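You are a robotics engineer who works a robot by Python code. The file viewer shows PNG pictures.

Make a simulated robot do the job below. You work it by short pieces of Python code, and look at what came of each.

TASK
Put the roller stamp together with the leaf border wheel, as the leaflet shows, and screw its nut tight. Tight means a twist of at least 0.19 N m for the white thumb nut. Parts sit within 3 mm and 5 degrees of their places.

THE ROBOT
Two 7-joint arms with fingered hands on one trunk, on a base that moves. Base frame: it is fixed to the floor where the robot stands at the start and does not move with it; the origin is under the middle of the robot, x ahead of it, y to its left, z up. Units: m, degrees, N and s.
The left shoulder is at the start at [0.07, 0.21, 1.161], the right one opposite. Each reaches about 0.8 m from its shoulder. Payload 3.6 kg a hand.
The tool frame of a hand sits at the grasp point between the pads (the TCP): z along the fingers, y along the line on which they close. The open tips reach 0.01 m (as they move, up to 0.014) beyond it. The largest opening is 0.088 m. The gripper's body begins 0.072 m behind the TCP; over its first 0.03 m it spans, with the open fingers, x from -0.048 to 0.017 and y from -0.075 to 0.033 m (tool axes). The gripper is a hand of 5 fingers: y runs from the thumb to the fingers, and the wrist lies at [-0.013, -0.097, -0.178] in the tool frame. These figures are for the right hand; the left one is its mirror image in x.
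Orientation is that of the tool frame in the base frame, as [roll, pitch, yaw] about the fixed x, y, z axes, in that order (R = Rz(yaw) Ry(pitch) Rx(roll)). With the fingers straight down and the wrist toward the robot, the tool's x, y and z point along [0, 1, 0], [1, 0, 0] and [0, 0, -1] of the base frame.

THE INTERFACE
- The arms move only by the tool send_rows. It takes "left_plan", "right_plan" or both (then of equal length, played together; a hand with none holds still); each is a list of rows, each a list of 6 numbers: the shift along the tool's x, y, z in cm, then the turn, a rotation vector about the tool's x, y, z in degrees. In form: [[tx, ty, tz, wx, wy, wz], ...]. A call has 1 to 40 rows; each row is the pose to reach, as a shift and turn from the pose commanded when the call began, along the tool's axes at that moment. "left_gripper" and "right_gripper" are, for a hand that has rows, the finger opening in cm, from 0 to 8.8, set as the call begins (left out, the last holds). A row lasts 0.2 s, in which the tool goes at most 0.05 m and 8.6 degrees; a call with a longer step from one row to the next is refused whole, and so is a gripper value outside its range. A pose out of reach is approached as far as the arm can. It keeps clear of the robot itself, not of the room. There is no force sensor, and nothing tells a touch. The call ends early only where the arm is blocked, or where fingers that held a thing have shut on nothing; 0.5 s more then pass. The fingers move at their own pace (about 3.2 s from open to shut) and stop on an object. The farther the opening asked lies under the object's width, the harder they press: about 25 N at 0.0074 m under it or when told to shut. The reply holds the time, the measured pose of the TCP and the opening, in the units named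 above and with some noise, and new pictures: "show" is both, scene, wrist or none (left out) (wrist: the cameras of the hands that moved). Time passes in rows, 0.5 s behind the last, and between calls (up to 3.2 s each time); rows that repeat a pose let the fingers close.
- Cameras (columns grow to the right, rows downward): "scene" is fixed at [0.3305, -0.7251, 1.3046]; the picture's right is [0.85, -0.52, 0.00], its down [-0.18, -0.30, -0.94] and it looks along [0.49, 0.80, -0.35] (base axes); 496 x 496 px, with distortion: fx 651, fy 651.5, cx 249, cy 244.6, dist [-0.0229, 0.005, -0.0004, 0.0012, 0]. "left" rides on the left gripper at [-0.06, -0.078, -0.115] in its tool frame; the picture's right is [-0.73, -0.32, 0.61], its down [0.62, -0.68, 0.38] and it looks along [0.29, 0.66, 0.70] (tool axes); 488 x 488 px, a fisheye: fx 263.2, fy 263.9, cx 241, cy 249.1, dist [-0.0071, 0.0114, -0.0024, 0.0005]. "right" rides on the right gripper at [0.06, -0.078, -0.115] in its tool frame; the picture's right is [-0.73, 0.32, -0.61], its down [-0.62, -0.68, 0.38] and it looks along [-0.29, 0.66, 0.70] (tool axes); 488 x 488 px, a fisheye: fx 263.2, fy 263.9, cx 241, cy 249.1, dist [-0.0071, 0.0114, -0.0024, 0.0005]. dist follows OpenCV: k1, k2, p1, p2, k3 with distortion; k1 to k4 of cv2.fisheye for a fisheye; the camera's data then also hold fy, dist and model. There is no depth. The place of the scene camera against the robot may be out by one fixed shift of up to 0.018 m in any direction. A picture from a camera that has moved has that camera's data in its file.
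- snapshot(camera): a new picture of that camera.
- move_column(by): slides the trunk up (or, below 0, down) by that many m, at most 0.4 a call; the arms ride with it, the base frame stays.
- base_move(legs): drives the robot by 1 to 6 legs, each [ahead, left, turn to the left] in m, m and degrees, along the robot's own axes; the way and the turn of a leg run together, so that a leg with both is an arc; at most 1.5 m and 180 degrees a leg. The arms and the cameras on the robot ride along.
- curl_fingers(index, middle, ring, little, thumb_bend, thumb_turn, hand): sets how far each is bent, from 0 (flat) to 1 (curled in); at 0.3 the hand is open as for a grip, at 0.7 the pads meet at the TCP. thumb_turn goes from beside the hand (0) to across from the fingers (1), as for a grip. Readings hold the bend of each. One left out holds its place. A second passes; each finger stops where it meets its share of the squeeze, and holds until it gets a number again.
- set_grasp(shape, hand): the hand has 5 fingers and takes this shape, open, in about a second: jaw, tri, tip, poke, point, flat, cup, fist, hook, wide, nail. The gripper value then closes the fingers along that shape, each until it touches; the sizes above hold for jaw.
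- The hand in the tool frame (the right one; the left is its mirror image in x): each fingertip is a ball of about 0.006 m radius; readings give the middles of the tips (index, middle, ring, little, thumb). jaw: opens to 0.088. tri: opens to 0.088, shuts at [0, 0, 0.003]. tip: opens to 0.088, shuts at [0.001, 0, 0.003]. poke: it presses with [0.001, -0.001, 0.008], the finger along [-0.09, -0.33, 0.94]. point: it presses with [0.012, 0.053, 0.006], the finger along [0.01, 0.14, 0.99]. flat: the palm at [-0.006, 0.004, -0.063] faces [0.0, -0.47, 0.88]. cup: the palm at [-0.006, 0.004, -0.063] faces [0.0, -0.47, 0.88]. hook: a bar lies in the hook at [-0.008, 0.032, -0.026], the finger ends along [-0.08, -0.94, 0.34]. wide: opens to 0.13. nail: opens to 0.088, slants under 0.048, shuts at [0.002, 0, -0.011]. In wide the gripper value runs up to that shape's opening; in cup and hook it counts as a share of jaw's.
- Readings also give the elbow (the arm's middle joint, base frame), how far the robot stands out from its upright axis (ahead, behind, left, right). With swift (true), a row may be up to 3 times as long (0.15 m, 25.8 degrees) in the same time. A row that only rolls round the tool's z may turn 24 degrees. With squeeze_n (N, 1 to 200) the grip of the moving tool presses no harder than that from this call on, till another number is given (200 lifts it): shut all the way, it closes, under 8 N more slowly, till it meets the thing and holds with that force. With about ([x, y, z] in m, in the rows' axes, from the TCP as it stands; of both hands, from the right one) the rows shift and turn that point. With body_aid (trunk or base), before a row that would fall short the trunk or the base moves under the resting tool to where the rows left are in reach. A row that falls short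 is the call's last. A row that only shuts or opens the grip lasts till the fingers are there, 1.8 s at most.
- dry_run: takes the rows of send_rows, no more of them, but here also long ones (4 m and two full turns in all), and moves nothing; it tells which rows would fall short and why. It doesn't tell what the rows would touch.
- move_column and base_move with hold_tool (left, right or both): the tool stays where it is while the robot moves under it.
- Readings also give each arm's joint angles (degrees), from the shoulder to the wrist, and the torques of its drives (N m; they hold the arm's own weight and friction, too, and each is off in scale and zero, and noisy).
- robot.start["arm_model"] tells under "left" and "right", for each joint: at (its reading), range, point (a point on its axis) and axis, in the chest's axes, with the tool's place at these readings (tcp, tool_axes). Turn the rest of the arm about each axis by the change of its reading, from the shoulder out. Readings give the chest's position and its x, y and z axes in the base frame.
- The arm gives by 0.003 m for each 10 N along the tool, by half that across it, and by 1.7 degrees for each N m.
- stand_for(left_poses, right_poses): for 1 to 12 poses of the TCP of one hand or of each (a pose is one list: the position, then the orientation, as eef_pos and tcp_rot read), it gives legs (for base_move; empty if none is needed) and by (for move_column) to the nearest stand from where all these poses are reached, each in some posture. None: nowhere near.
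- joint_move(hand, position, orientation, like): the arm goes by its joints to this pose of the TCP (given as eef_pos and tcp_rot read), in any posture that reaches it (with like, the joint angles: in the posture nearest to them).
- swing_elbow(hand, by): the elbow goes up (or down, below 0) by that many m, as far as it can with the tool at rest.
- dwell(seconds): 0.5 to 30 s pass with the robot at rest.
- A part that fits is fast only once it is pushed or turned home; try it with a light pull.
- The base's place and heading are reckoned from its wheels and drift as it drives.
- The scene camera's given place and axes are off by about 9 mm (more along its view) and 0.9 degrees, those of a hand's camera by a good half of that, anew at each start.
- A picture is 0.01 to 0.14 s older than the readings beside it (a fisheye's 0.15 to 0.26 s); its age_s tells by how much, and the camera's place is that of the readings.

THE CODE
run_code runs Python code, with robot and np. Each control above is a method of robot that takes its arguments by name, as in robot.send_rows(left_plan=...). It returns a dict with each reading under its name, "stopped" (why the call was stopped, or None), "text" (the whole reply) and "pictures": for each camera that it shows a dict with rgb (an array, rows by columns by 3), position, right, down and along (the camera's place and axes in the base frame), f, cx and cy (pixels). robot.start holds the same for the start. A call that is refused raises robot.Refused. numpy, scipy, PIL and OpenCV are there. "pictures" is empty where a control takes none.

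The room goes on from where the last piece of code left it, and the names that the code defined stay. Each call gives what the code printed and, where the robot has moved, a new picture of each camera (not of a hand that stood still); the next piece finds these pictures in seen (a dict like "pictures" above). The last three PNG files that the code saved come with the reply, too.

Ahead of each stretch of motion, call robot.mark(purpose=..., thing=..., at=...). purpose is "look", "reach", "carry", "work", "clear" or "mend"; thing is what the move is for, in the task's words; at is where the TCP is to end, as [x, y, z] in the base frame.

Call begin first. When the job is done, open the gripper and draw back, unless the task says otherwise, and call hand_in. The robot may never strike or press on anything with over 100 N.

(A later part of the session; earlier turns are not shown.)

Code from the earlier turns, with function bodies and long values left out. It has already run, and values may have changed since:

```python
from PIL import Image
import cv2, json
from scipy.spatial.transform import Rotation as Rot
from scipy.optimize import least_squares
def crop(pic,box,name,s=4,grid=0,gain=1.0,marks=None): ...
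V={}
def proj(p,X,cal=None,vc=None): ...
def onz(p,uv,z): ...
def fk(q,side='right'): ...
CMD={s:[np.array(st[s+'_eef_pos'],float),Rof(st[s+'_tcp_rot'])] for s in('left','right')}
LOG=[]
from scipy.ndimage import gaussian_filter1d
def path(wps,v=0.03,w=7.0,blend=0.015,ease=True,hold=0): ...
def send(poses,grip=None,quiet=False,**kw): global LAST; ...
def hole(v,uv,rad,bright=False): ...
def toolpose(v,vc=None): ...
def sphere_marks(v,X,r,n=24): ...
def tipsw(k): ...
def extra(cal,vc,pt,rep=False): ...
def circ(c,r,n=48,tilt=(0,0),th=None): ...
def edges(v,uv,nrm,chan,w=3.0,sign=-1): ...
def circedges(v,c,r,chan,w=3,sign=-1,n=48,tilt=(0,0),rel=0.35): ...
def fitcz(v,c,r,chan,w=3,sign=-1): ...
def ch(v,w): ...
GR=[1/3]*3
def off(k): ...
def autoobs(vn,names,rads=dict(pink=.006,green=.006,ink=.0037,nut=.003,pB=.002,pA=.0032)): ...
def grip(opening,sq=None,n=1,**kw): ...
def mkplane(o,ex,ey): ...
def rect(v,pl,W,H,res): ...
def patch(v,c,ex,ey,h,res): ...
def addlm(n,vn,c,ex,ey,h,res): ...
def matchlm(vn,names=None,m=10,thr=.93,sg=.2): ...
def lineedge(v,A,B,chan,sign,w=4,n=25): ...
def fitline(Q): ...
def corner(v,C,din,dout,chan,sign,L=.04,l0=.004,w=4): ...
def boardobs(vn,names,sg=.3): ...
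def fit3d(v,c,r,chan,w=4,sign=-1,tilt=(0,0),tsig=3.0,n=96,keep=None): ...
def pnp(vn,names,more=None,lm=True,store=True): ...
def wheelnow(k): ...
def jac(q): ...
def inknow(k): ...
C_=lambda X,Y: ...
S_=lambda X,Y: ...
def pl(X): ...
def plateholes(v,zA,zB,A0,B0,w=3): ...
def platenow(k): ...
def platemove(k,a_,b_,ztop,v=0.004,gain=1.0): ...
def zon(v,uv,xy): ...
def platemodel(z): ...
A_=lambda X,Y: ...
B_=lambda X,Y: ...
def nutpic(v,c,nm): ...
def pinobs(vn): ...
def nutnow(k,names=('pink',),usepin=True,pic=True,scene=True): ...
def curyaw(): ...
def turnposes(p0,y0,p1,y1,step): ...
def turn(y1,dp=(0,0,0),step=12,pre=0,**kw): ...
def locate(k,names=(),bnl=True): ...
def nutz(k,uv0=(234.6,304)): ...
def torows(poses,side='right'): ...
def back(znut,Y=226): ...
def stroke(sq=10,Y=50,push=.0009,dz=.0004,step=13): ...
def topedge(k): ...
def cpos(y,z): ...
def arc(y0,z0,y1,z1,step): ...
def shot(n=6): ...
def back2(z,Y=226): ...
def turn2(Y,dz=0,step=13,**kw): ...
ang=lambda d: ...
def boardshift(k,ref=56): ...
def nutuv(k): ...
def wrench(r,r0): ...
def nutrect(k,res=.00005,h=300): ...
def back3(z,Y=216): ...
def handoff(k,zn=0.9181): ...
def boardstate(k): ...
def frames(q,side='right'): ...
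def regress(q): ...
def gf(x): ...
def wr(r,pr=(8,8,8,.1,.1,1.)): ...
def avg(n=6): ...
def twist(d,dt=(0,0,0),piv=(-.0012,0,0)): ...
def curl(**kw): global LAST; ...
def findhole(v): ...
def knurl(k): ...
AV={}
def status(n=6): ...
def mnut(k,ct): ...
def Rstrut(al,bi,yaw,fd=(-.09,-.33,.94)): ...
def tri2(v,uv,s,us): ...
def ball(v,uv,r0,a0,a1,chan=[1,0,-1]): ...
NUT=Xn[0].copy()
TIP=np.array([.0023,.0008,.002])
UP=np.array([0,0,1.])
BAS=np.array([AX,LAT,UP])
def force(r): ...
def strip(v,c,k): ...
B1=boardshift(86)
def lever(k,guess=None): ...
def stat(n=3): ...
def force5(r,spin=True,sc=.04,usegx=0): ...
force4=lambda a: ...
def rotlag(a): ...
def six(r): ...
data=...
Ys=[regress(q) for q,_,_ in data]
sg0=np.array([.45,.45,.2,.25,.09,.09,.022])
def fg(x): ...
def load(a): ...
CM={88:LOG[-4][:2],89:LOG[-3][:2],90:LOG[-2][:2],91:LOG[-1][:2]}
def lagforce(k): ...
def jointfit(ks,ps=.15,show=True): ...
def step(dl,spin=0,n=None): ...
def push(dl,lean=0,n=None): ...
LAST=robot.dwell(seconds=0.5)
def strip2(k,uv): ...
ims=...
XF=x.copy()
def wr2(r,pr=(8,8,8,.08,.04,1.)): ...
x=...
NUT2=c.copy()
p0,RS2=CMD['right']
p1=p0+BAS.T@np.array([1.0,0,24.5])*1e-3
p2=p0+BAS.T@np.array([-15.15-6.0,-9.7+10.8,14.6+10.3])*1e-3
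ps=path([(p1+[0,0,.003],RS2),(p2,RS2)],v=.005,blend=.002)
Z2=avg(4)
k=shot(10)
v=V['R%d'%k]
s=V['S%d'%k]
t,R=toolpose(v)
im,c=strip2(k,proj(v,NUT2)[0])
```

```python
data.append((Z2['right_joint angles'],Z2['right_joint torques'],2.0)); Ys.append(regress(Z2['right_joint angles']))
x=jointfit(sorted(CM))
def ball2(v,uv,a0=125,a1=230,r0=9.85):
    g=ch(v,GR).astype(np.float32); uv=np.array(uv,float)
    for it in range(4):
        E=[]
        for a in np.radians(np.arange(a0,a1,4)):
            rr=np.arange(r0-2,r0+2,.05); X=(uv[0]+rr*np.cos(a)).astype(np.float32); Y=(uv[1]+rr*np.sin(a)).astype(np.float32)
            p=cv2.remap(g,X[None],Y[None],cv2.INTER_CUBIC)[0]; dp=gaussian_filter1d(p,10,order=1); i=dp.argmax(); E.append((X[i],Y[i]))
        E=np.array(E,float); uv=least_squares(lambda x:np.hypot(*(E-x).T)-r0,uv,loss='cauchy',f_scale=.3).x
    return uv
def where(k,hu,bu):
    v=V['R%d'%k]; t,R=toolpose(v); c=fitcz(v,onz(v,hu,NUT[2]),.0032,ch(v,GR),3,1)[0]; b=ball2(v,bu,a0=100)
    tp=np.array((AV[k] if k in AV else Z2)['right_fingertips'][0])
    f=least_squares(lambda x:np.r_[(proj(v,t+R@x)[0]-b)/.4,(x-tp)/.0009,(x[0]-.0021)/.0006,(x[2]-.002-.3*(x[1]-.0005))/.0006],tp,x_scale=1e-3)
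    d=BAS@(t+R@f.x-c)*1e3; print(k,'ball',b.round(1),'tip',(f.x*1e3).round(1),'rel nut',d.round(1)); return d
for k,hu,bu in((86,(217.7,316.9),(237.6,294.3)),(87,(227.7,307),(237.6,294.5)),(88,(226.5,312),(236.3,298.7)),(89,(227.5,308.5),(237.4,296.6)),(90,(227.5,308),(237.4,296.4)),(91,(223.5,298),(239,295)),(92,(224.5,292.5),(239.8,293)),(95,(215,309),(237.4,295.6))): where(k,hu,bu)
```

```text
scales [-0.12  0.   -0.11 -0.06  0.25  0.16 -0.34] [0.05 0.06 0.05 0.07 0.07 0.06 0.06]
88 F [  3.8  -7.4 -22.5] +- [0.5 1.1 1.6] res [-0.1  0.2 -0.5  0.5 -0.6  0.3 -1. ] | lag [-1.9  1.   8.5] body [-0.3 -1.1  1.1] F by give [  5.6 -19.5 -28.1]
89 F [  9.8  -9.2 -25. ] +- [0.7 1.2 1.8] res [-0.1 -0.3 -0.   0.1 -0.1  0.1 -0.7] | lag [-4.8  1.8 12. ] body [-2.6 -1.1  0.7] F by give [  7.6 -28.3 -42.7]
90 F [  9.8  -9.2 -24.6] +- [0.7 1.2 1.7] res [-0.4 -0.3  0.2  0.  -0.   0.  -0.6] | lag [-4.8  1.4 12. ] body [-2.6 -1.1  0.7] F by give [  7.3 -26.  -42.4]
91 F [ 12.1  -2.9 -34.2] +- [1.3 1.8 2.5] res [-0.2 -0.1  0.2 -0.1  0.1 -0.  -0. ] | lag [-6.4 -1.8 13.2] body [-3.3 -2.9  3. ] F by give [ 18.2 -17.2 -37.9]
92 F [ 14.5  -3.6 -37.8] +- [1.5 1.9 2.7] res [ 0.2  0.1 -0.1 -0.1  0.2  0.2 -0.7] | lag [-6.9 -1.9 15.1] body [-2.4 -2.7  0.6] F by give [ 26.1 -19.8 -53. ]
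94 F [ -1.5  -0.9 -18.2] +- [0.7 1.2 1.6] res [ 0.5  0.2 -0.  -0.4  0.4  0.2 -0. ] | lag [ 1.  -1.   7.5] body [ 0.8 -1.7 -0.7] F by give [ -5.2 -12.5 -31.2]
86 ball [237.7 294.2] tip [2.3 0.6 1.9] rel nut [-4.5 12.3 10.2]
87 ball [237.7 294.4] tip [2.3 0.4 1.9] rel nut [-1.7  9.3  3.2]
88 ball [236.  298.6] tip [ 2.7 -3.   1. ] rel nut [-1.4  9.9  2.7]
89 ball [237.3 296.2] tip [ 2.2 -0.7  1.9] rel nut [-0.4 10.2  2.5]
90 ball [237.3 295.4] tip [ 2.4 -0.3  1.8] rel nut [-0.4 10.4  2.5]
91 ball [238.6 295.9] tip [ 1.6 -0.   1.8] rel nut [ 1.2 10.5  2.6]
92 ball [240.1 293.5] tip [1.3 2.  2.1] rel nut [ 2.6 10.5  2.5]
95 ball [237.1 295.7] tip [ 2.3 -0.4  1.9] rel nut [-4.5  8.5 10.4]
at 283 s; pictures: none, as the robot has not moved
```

```python
NUT=NUT2.copy()
PC2=CMD['right'][0]+BAS.T@np.array([.6,2.0,-5.0])*1e-3
robot.mark(purpose="work",thing="white thumb nut",at=[float(x) for x in PC2])
p1=PC2+BAS.T@np.array([0,0,-.5])*1e-3; p2=PC2+BAS.T@np.array([6.0,-.2,-13.5])*1e-3
ps=path([(p1,RS2),(p2,RS2)],v=.0025,blend=.0007); print(len(ps)); r=send(ps)
def after(n=3):
    import io,contextlib
    a=avg(n); k=shot(10); AV[k]=a; CM[k]=LOG[-1][:2]; v=V['R%d'%k]; s=V['S%d'%k]
    crop(v,(180,255,280,355),'a.png',10,10,1.2); crop(s,(222,277,362,407),'b.png',8,10,2.0)
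    b=io.StringIO()
    with contextlib.redirect_stdout(b): x=jointfit(sorted(CM))
    L=b.getvalue().splitlines(); print(L[0]); print(L[-1]); F=x[-3:]
    pnp('R%d'%k,[],store=False); im,c=strip2(k,proj(v,NUT)[0]); t,R=toolpose(v)
    d=where(k,proj(v,c)[0],proj(v,t+R@np.array(a['right_fingertips'][0]))[0])
    print('>>> twist',round((F[0]*d[1]-F[1]*d[0])*1e-3,3),'ratio',round(np.hypot(*F[:2])/-F[2],2),'total',np.linalg.norm(F).round(1),'F tool',(R.T@BAS.T@F).round(1),'board',(boardshift(k)-B1).round(1).tolist()); return F,d
F,d=after()
```

```text
11
t 285.1 pos [0.7436, -0.057, 0.9234] rot [171.1, 18.7, 137.3] err mm [-3.2  2.3 11.3] w 0.0001
  tips [[2.0, -0.3, 1.8], [-6.9, -2.7, -39.8], [-20.5, -6.2, -45.9], [-31.4, -7.3, -52.9], [4.9, -3.1, -34.1]] 
  q [100.5, 72.4, -118.3, 130.4, 34.5, -43.1, 41.2] tau [-1.54, -0.75, -3.93, 0.08, 2.55, -1.72, -0.05] chest [0.2231, 0.0695, 1.1569]
scales [-0.12 -0.   -0.11 -0.06  0.25  0.15 -0.35] [0.05 0.06 0.05 0.07 0.07 0.06 0.06]
96 F [  1.5  -1.  -26.7] +- [0.8 1.3 1.9] res [ 0.2 -0.6  0.   0.1  0.  -0.2 -0.1] | lag [-3.  -0.9 11. ] body [ 0.  -3.8  1.4] F by give [ 16.1 -28.1 -37. ]
R96 9 marks; large res {} vc [-0.2  0.1  0.2 -0.3 -0.2 -0.2]
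96 [0.4 0.5 0. ] 3.12 phase 6.83 9.9
96 ball [238.6 294.9] tip [1.8 0.5 1.8] rel nut [-2.4 11.2  2.7]
>>> twist 0.014 ratio 0.07 total 26.8 F tool [ 8.  -5.6 24.9] board [[-0.2, 0.0], [0.0, 0.0], [-0.2, 0.0]]
at 287 s; pictures: scene, right, a.png, b.png
```

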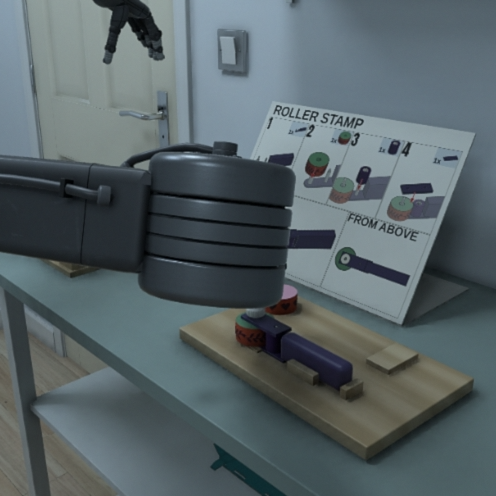

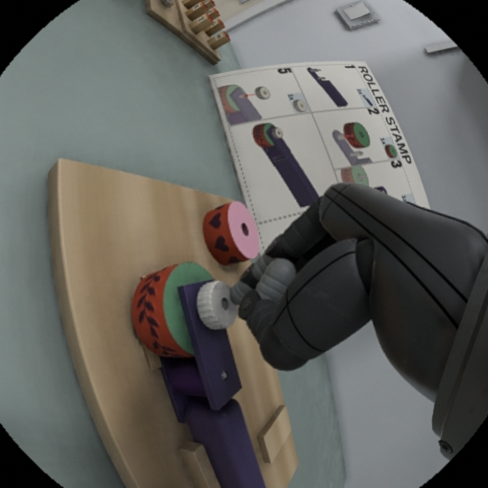

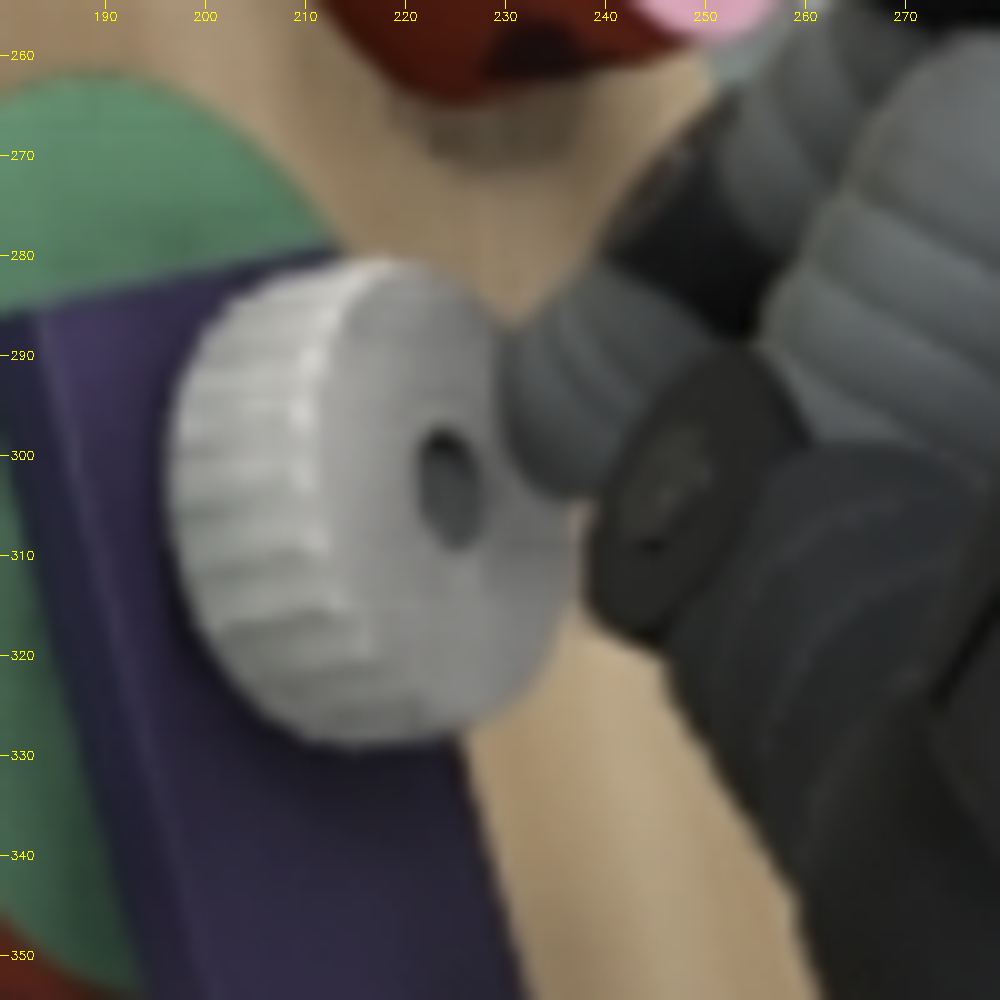

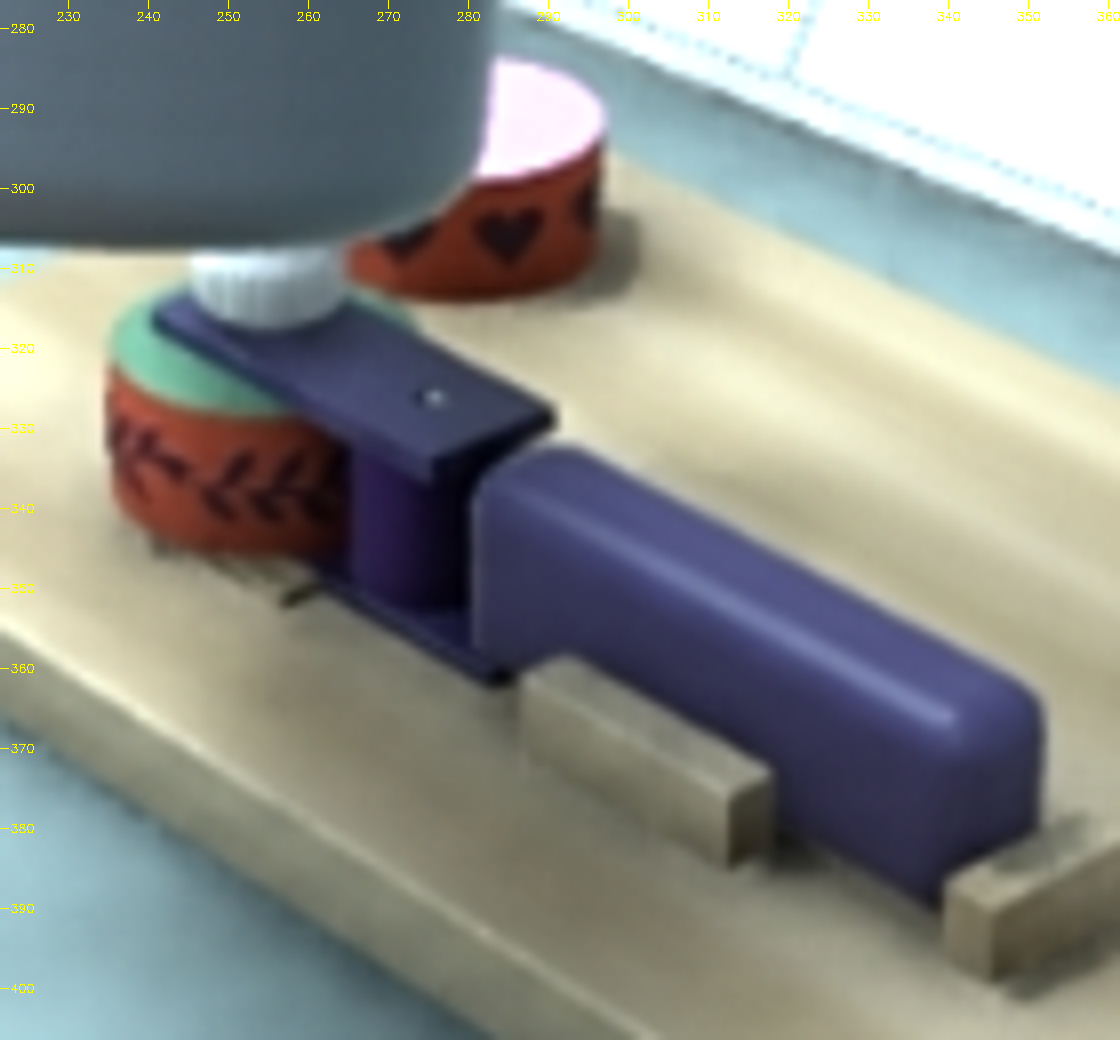

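```python
r=push([7.2,-2.4,-5.4]); F,d=after(2)
```

```text
t 288.3 pos [0.7401, -0.0608, 0.9217] rot [170.6, 18.9, 137.4] err mm [-5.4  6.  15. ] w 0.0001
  tips [[0.6, 4.9, 4.2], [-6.9, -2.7, -39.8], [-20.5, -6.2, -45.9], [-31.4, -7.3, -52.9], [4.9, -3.1, -34.1]] 
  q [100.2, 74.0, -118.4, 130.8, 34.0, -42.0, 40.4] tau [-5.66, 1.3, -7.99, -2.58, 3.27, -3.71, -0.15] chest [0.2219, 0.0707, 1.1566]
scales [-0.12 -0.   -0.11 -0.05  0.25  0.16 -0.35] [0.04 0.06 0.05 0.06 0.07 0.06 0.06]
97 F [  7.6  -1.3 -38.4] +- [1.  1.5 2.5] res [-0.5  0.3 -0.1  0.3 -0.4  0.1 -0. ] | lag [-6.6 -2.5 16.2] body [-1.5 -3.2  1.2] F by give [ 27.1 -19.5 -54.3]
R97 9 marks; large res {} vc [-0.2 -0.1  0.2 -0.1 -0.4 -0. ]
97 [0.7 0.5 0. ] 3.12 phase 6.66 8.2
97 ball [239.7 292.3] tip [1.4 3.1 2.8] rel nut [-0.  11.1  2.1]
>>> twist 0.085 ratio 0.2 total 39.2 F tool [  7.6 -12.   36.5] board [[-0.5, 0.0], [0.0, 0.0], [-0.2, 0.2]]
at 290 s; pictures: scene, right, a.png, b.png
```

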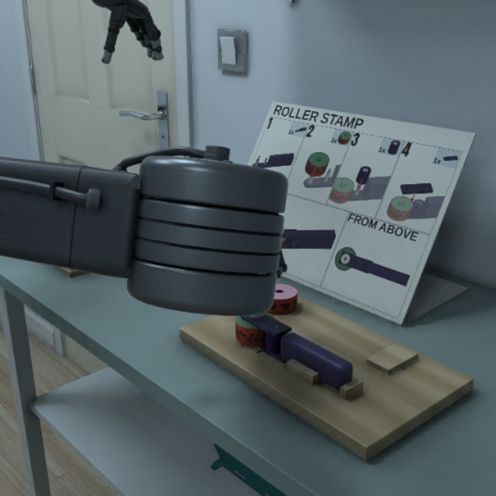

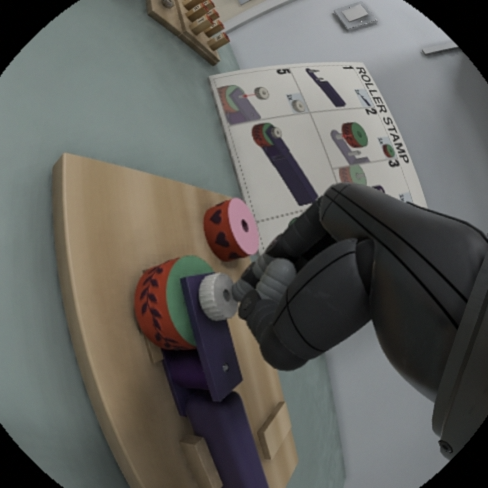

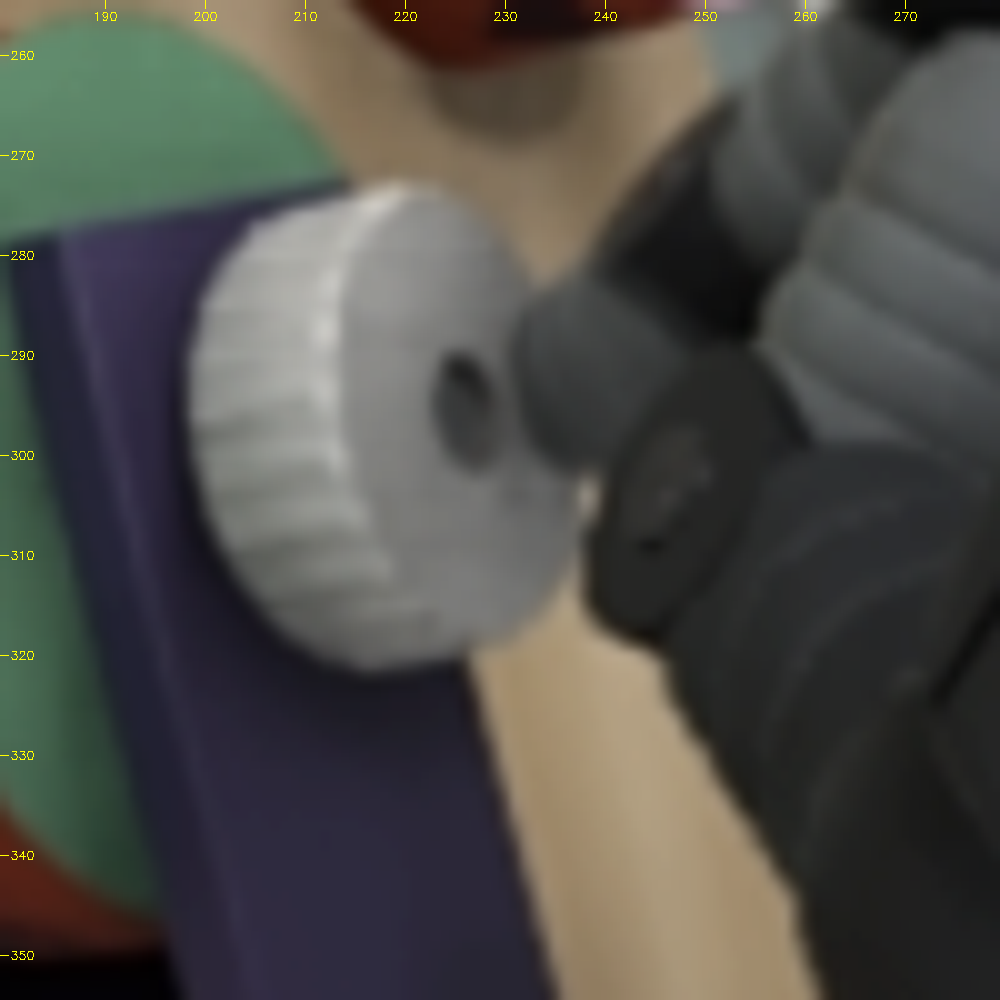

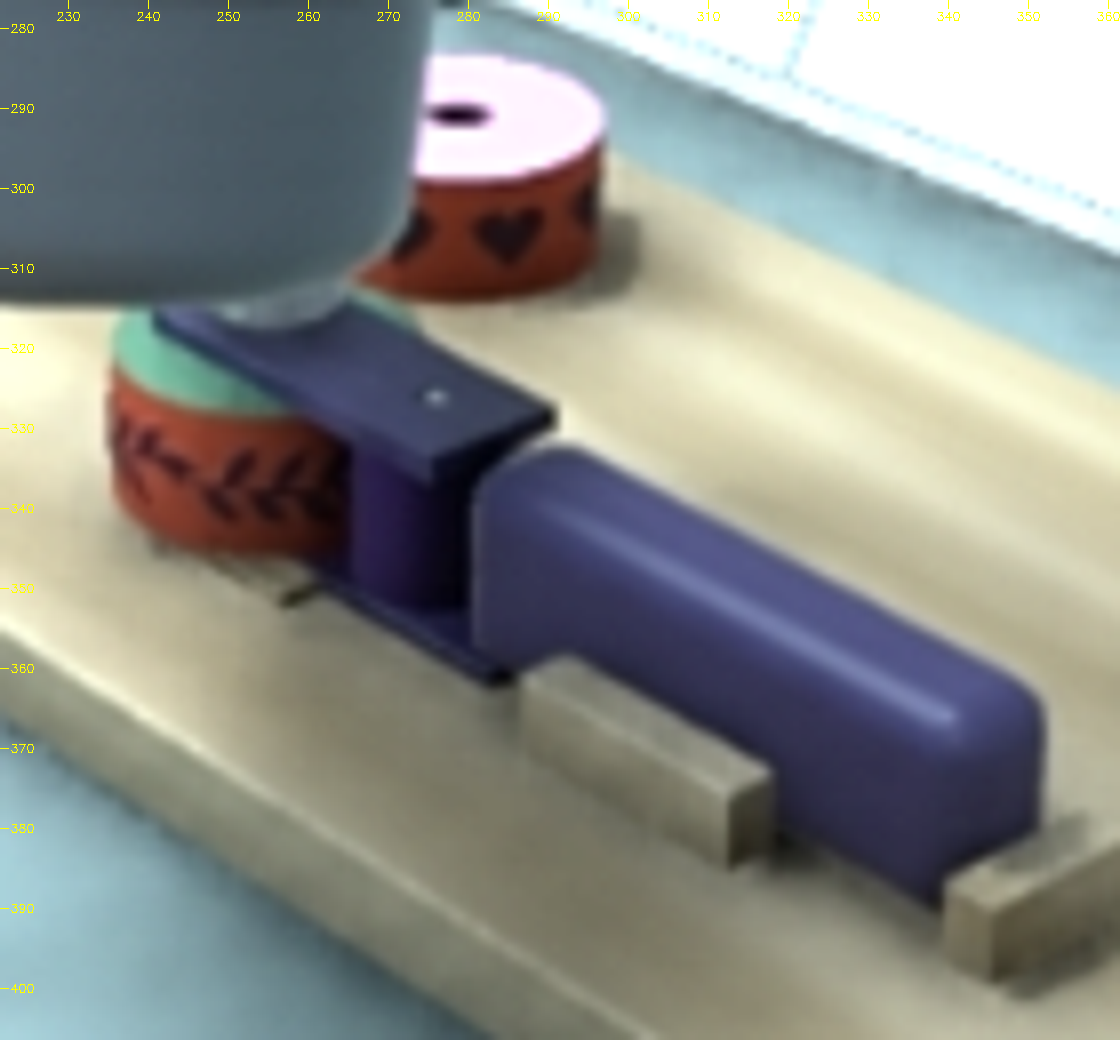

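```python
def push(dl,spin=0,n=None,tp=(.0012,.0036,.003)):
    tp=np.array(tp)
    p0,R0_=CMD['right']; dw=BAS.T@np.array(dl)*1e-3; n=n or max(2,int(np.ceil(np.linalg.norm(dl)/1.2))); ps=[]
    for i in range(1,n+1):
        u=i/n; u=.5*u+.5*(3*u*u-2*u**3)
        Rn=Rot.from_rotvec(UP*np.radians(spin)*u).as_matrix()@R0_; ps.append((p0+R0_@tp-Rn@tp+dw*u,Rn))
    return send(ps)
r=push([3.8,-2.4,-1.2],spin=-30,n=14); F,d=after(2)
```

```text
t 293.6 pos [0.7416, -0.0638, 0.9226] rot [170.1, 18.4, 107.0] err mm [-0.8  5.4 17.1] w 0.0001
  tips [[1.8, -0.3, 2.0], [-6.9, -2.7, -39.8], [-20.5, -6.2, -45.9], [-31.4, -7.3, -52.9], [4.9, -3.1, -34.1]] 
  q [95.4, 62.7, -113.7, 133.6, 27.1, -75.1, 73.2] tau [-7.42, 1.56, -9.08, 0.61, 7.36, -0.96, -0.16] chest [0.2238, 0.0728, 1.1562]
scales [-0.12 -0.01 -0.11 -0.06  0.26  0.15 -0.35] [0.04 0.06 0.04 0.06 0.06 0.06 0.05]
98 F [  6.5  -8.9 -40.4] +- [0.5 1.1 2.3] res [ 0.   0.5 -0.4  0.3 -0.3  0.2 -0.4] | lag [-5.9  2.4 16.9] body [-2.8 -2.6  1. ] F by give [  6.3 -43.  -59.6]
R98 11 marks; large res {} vc [-0.9  0.1  0.4 -0.1 -0.1 -0.3]
98 [ 0.8 -0.2  0. ] 3.31 phase 6.82 5.4
98 ball [238.4 296.6] tip [ 1.6 -0.5  1.6] rel nut [4.2 8.  2.6]
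>>> twist 0.09 ratio 0.27 total 41.9 F tool [  8.  -16.4  37.7] board [[-0.5, 0.0], [0.0, 0.0], [-0.2, 0.0]]
at 294 s; pictures: scene, right, a.png, b.png
```

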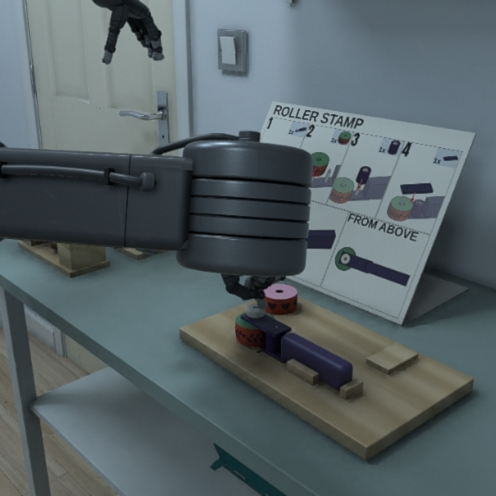

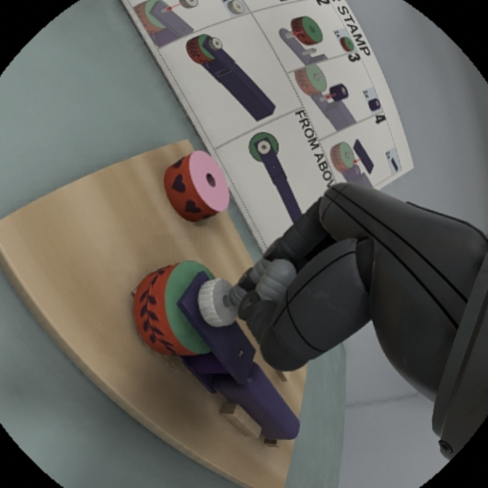

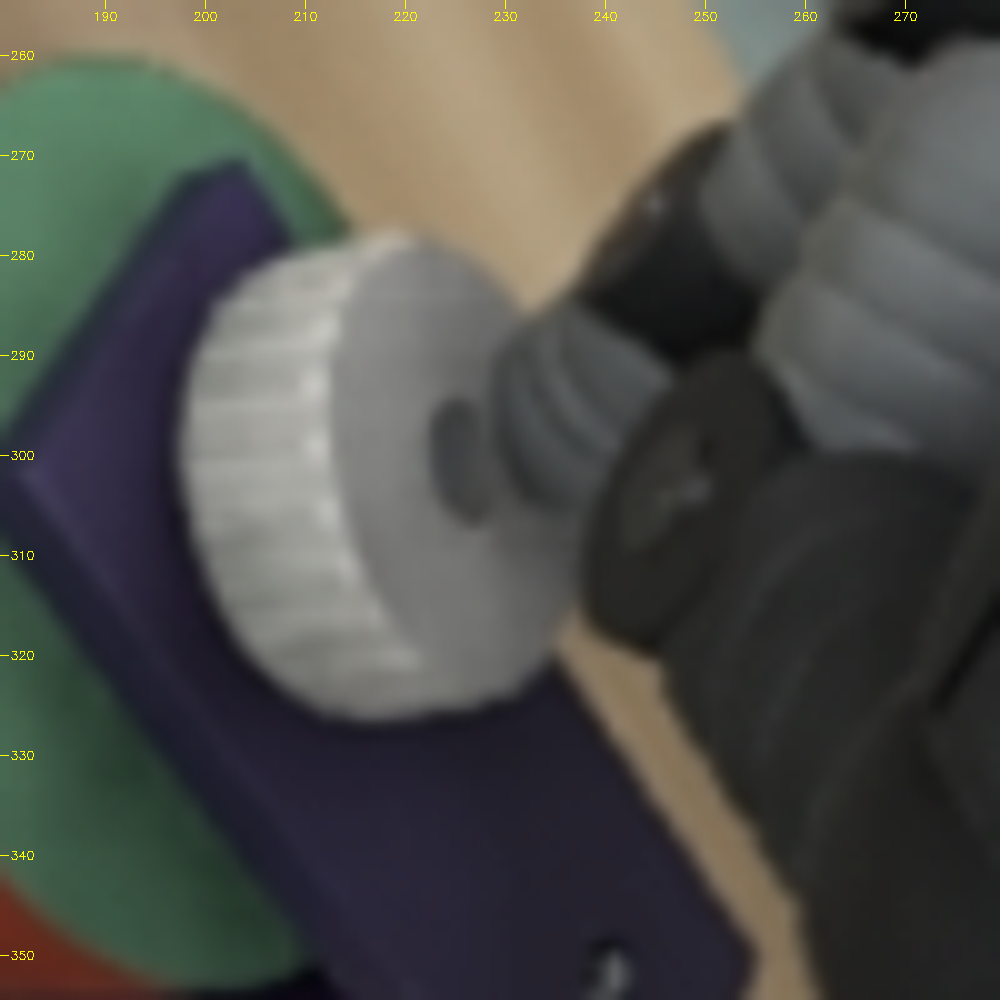

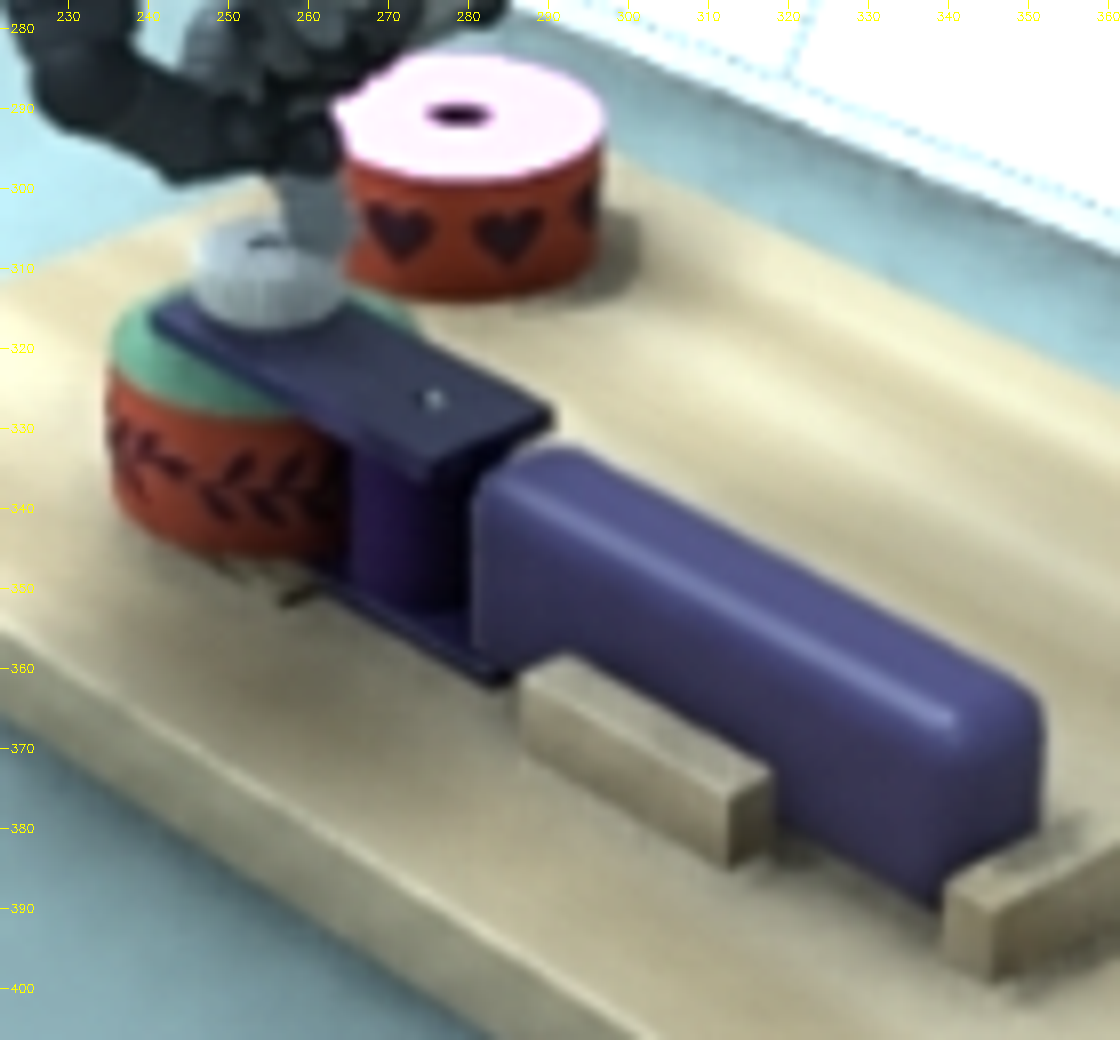

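```python
XF=jointfit(sorted(CM))
def F4(r,spin=True):
    q=r['right_joint angles']; d=(np.array(r['right_joint torques'])-XF[35:42])/(1+XF[28:35])-regress(q)@XF[:28]
    A0=force5(r,spin)[3]; sg=sg0/(1+XF[28:35]); return np.linalg.lstsq(A0/sg[:,None],d/sg,rcond=None)[0].round(2)
for p,R,r in LOG:
    if r['time']>260: print(r['time'],F4(r))
for k in CM: print(k,AV[k]['time'],F4(AV[k]))
for i in range(3):
    LAST=robot.dwell(seconds=0.5); print(LAST['time'],F4(LAST),LAST['right_eef_pos'],LAST['right_fingertips'][0])
```

```text
scales [-0.12 -0.01 -0.11 -0.06  0.26  0.15 -0.35] [0.04 0.06 0.04 0.06 0.06 0.06 0.05]
88 F [  3.8  -7.3 -22.5] +- [0.5 1.1 1.6] res [-0.   0.1 -0.4  0.4 -0.4  0.3 -1. ] | lag [-1.9  1.   8.5] body [-0.3 -1.1  1.1] F by give [  5.6 -19.5 -28.1]
89 F [  9.9  -9.1 -25. ] +- [0.7 1.2 1.7] res [-0.  -0.4  0.1 -0.1  0.1  0.1 -0.6] | lag [-4.8  1.8 12. ] body [-2.6 -1.1  0.7] F by give [  7.6 -28.3 -42.7]
90 F [  9.8  -9.  -24.6] +- [0.7 1.2 1.7] res [-0.3 -0.4  0.3 -0.1  0.1  0.  -0.5] | lag [-4.8  1.4 12. ] body [-2.6 -1.1  0.7] F by give [  7.3 -26.  -42.4]
91 F [ 12.1  -2.8 -34.3] +- [1.3 1.7 2.4] res [-0.1 -0.1  0.2 -0.2  0.2 -0.   0. ] | lag [-6.4 -1.8 13.2] body [-3.3 -2.9  3. ] F by give [ 18.2 -17.2 -37.9]
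92 F [ 14.5  -3.5 -37.9] +- [1.4 1.8 2.6] res [ 0.2  0.  -0.  -0.2  0.3  0.2 -0.6] | lag [-6.9 -1.9 15.1] body [-2.4 -2.7  0.6] F by give [ 26.1 -19.8 -53. ]
94 F [ -1.5  -0.8 -18.2] +- [0.7 1.2 1.6] res [ 0.5  0.2  0.  -0.5  0.5  0.2 -0.1] | lag [ 1.  -1.   7.5] body [ 0.8 -1.7 -0.7] F by give [ -5.2 -12.5 -31.2]
96 F [  1.4  -0.8 -26.8] +- [0.8 1.3 1.9] res [ 0.2 -0.6  0.1 -0.   0.1 -0.2 -0.1] | lag [-3.  -0.9 11. ] body [ 0.  -3.8  1.4] F by give [ 16.1 -28.1 -37. ]
97 F [  7.6  -1.2 -38.4] +- [1.  1.5 2.4] res [-0.4  0.3 -0.1  0.3 -0.3  0.1 -0. ] | lag [-6.6 -2.5 16.2] body [-1.5 -3.2  1.2] F by give [ 27.1 -19.5 -54.3]
98 F [  6.5  -8.9 -40.4] +- [0.5 1.1 2.3] res [ 0.   0.5 -0.4  0.3 -0.3  0.2 -0.4] | lag [-5.9  2.4 16.9] body [-2.8 -2.6  1. ] F by give [  6.3 -43.  -59.6]
261.9 [ 0.22 -0.2  -6.4   0.01]
264.9 [  3.45  -6.8  -22.09   0.14]
267.2 [  9.46  -9.07 -25.     0.05]
268.9 [  9.77  -9.14 -24.58  -0.  ]
272.7 [ 12.04  -3.13 -34.32   0.02]
275.0 [ 14.63  -3.02 -37.79   0.06]
277.3 [  8.76 -12.3   -9.76  -0.2 ]
281.0 [ 0.25 -0.21  0.91  0.06]
285.1 [  2.57  -2.81 -26.38  -0.06]
288.3 [  7.25  -0.61 -37.74  -0.03]
293.6 [  6.65  -8.83 -40.34   0.07]
88 265.9 [  3.54  -7.2  -22.48   0.1 ]
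89 268.2 [  9.68  -9.   -25.     0.06]
90 269.9 [  9.65  -8.93 -24.63   0.05]
91 273.7 [ 12.15  -2.85 -34.3   -0.01]
92 276.0 [ 14.29  -3.26 -37.96   0.06]
94 277.8 [ -1.51  -0.85 -18.23  -0.  ]
96 286.2 [  1.41  -0.78 -26.86   0.01]
97 288.9 [  7.62  -1.17 -38.44   0.01]
98 294.1 [  6.39  -8.89 -40.41   0.05]
294.6 [  6.38  -8.59 -40.5    0.04] [0.7416, -0.0636, 0.9226] [0.0018, -0.0003, 0.002]
295.1 [  6.75  -7.44 -40.07   0.03] [0.7411, -0.0636, 0.9227] [0.0019, -0.0001, 0.0022]
295.6 [  6.58  -5.04 -40.24   0.07] [0.7398, -0.0623, 0.9243] [0.002, 0.0012, 0.0031]
at 296 s; pictures: scene
```

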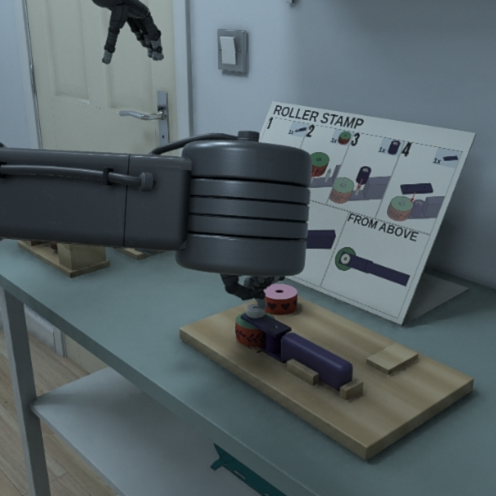

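```python
TF=np.array([.0022,0.,.0019]); OF=np.array([-.0017,-.0013,.0012]); p0,RS3=CMD['right']
def cmdfor(rel): return NUT+BAS.T@np.array(rel)*1e-3-RS3@TF-OF
def relcmd(): return (BAS@(CMD['right'][0]+OF+CMD['right'][1]@TF-NUT)*1e3).round(1)
print(relcmd())
wps=[(cmdfor([3.5,8,7.5]),RS3),(cmdfor([-5.3,9.8,8.5]),RS3),(cmdfor([-5.3,9.7,4.8]),RS3),(cmdfor([-.6,8.0,-8.5]),RS3)]
ps=path(wps,v=.004,blend=.0008); full=ps+[(cmdfor([12,6.5,-18]),RS3)]
tx=robot.dry_run(right_plan=torows(full))['text']; print(len(ps),tx[:100])
if 'every row is in reach' in tx:
    robot.mark(purpose="work",thing="white thumb nut",at=[float(x) for x in cmdfor([-5,9.7,3])])
    r=send(ps)
    def after(n=1):
        import io,contextlib
        a=avg(n) if n>1 else LAST; k=shot(10); AV[k]=a; CM[k]=LOG[-1][:2]; v=V['R%d'%k]; s=V['S%d'%k]
        crop(v,(180,255,280,355),'a.png',10,10,1.2); crop(s,(222,277,362,407),'b.png',8,10,2.0)
        F=F4(a,False); print(k,'F',F,'with spin',F4(a),'lag',lagforce(k)[0],'cmd',relcmd())
        pnp('R%d'%k,[],store=False); im,c=strip2(k,proj(v,NUT)[0]); t,R=toolpose(v)
        d=where(k,proj(v,c)[0],proj(v,t+R@np.array(a['right_fingertips'][0]))[0])
        print('>>> twist',round((F[0]*d[1]-F[1]*d[0])*1e-3,3),'ratio',round(np.hypot(*F[:2])/-F[2],2),'total',np.linalg.norm(F).round(1),'F tool',(R.T@BAS.T@F).round(1),'board',(boardshift(k)-B1).round(1).tolist()); return F,d
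    F,d=after()
```

```text
[ 10.3   6.7 -14.7]
17 every row is in reach
right fingertips at the last pose, as now bent (base frame): [[0.741, -0.071, 
t 299.4 pos [0.7396, -0.0549, 0.9227] rot [170.7, 18.4, 107.2] err mm [-2.5  3.3 11.1] w 0.0001
  tips [[1.6, 0.4, 3.1], [-6.9, -2.7, -39.8], [-20.5, -6.2, -45.9], [-31.4, -7.3, -52.9], [4.9, -3.1, -34.1]] 
  q [95.2, 60.3, -113.7, 133.1, 27.7, -76.5, 74.5] tau [-1.66, -0.39, -3.68, 0.63, 4.2, 0.43, -0.03] chest [0.2236, 0.0708, 1.1594]
99 F [  0.82  -1.65 -29.4 ] with spin [  0.84  -1.62 -29.44  -0.03] lag [-4.   0.4 10.7] cmd [-0.6  8.  -8.5]
R99 11 marks; large res {} vc [ 0.6  0.   0.4 -0.2  0.  -0.1]
99 [-0.1 -0.4  0. ] 3.21 phase 6.98 2.7
99 ball [238.3 294.1] tip [1.9 1.1 2.3] rel nut [-4.1 10.1  2. ]
>>> twist 0.002 ratio 0.06 total 29.5 F tool [ 8.8 -6.3 27.4] board [[-0.5, 0.0], [0.0, 0.0], [-0.2, 0.2]]
at 301 s; pictures: scene, right, a.png, b.png
```

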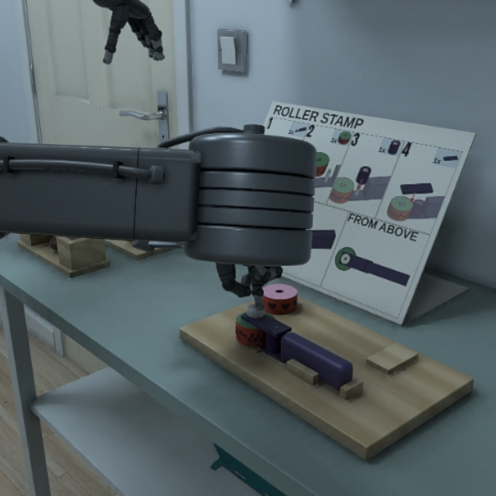

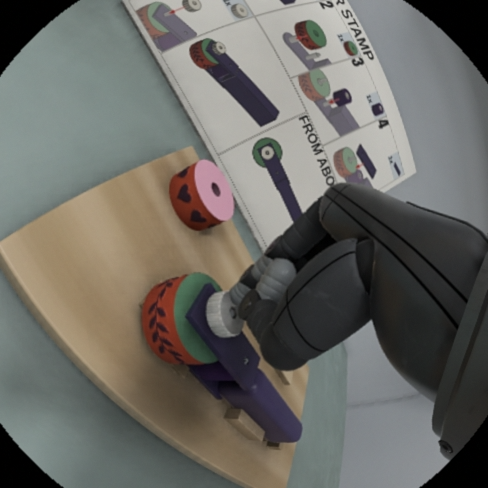

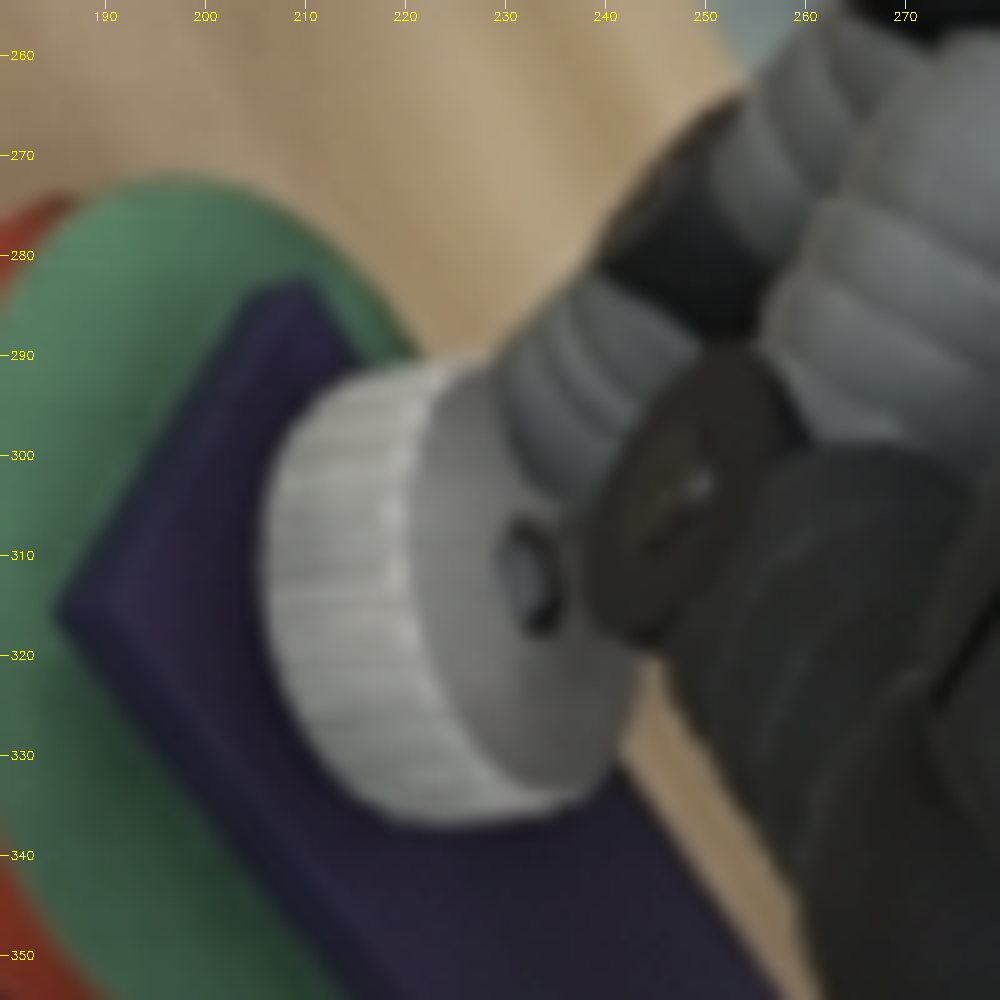

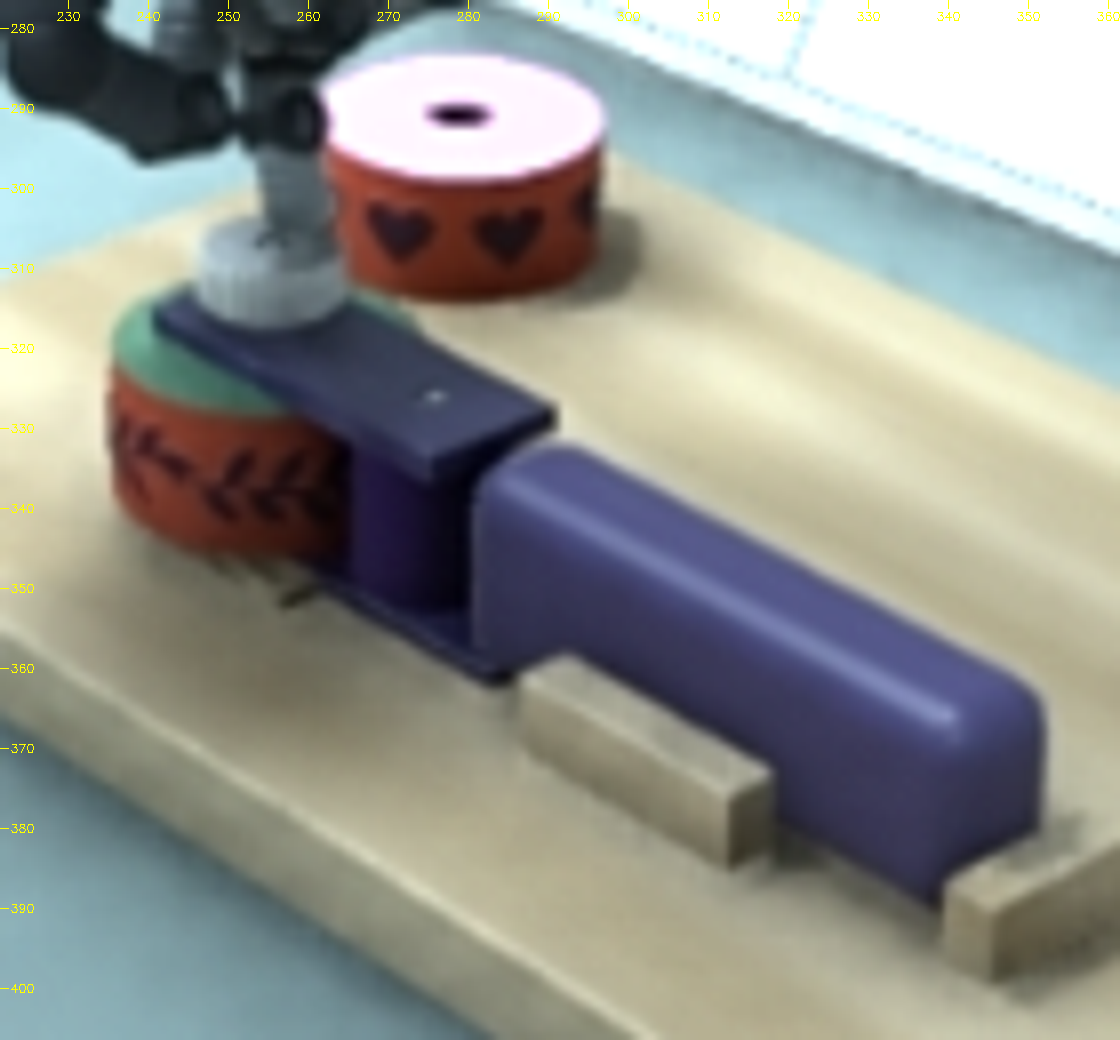

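```python
ps=path([(cmdfor([4.5,8.1,-15.5]),RS3),(cmdfor([12.2,8.2,-17.8]),RS3)],v=.003,blend=.001); print(len(ps)); r=send(ps); F,d=after()
```

```text
8
t 303.3 pos [0.74, -0.0634, 0.9231] rot [170.0, 18.3, 107.3] err mm [-4.1  7.5 20.8] w 0.0001
  tips [[2.0, 1.0, 1.6], [-6.9, -2.7, -39.8], [-20.5, -6.2, -45.9], [-31.4, -7.3, -52.9], [4.9, -3.1, -34.1]] 
  q [94.6, 62.8, -113.8, 133.1, 26.1, -74.3, 73.4] tau [-9.88, 4.66, -13.15, -2.72, 8.52, -2.76, -0.35] chest [0.2222, 0.0744, 1.157]
100 F [ 15.23  -5.85 -50.93] with spin [ 15.12  -5.92 -50.8    0.11] lag [-8.4 -0.7 20.4] cmd [ 12.2   8.2 -17.8]
R100 11 marks; large res {} vc [-0.6 -0.2 -0.1 -0.1  0.1 -0.5]
100 [0.8 0.2 0. ] 3.2 phase 6.55 3.5
100 ball [239.9 294. ] tip [1.5 1.3 1.6] rel nut [2.6 9.4 2.5]
>>> twist 0.158 ratio 0.32 total 53.5 F tool [  2.6 -17.3  50.5] board [[-0.5, 0.0], [0.0, 0.0], [-0.2, 0.0]]
at 303 s; pictures: scene, right, a.png, b.png
```

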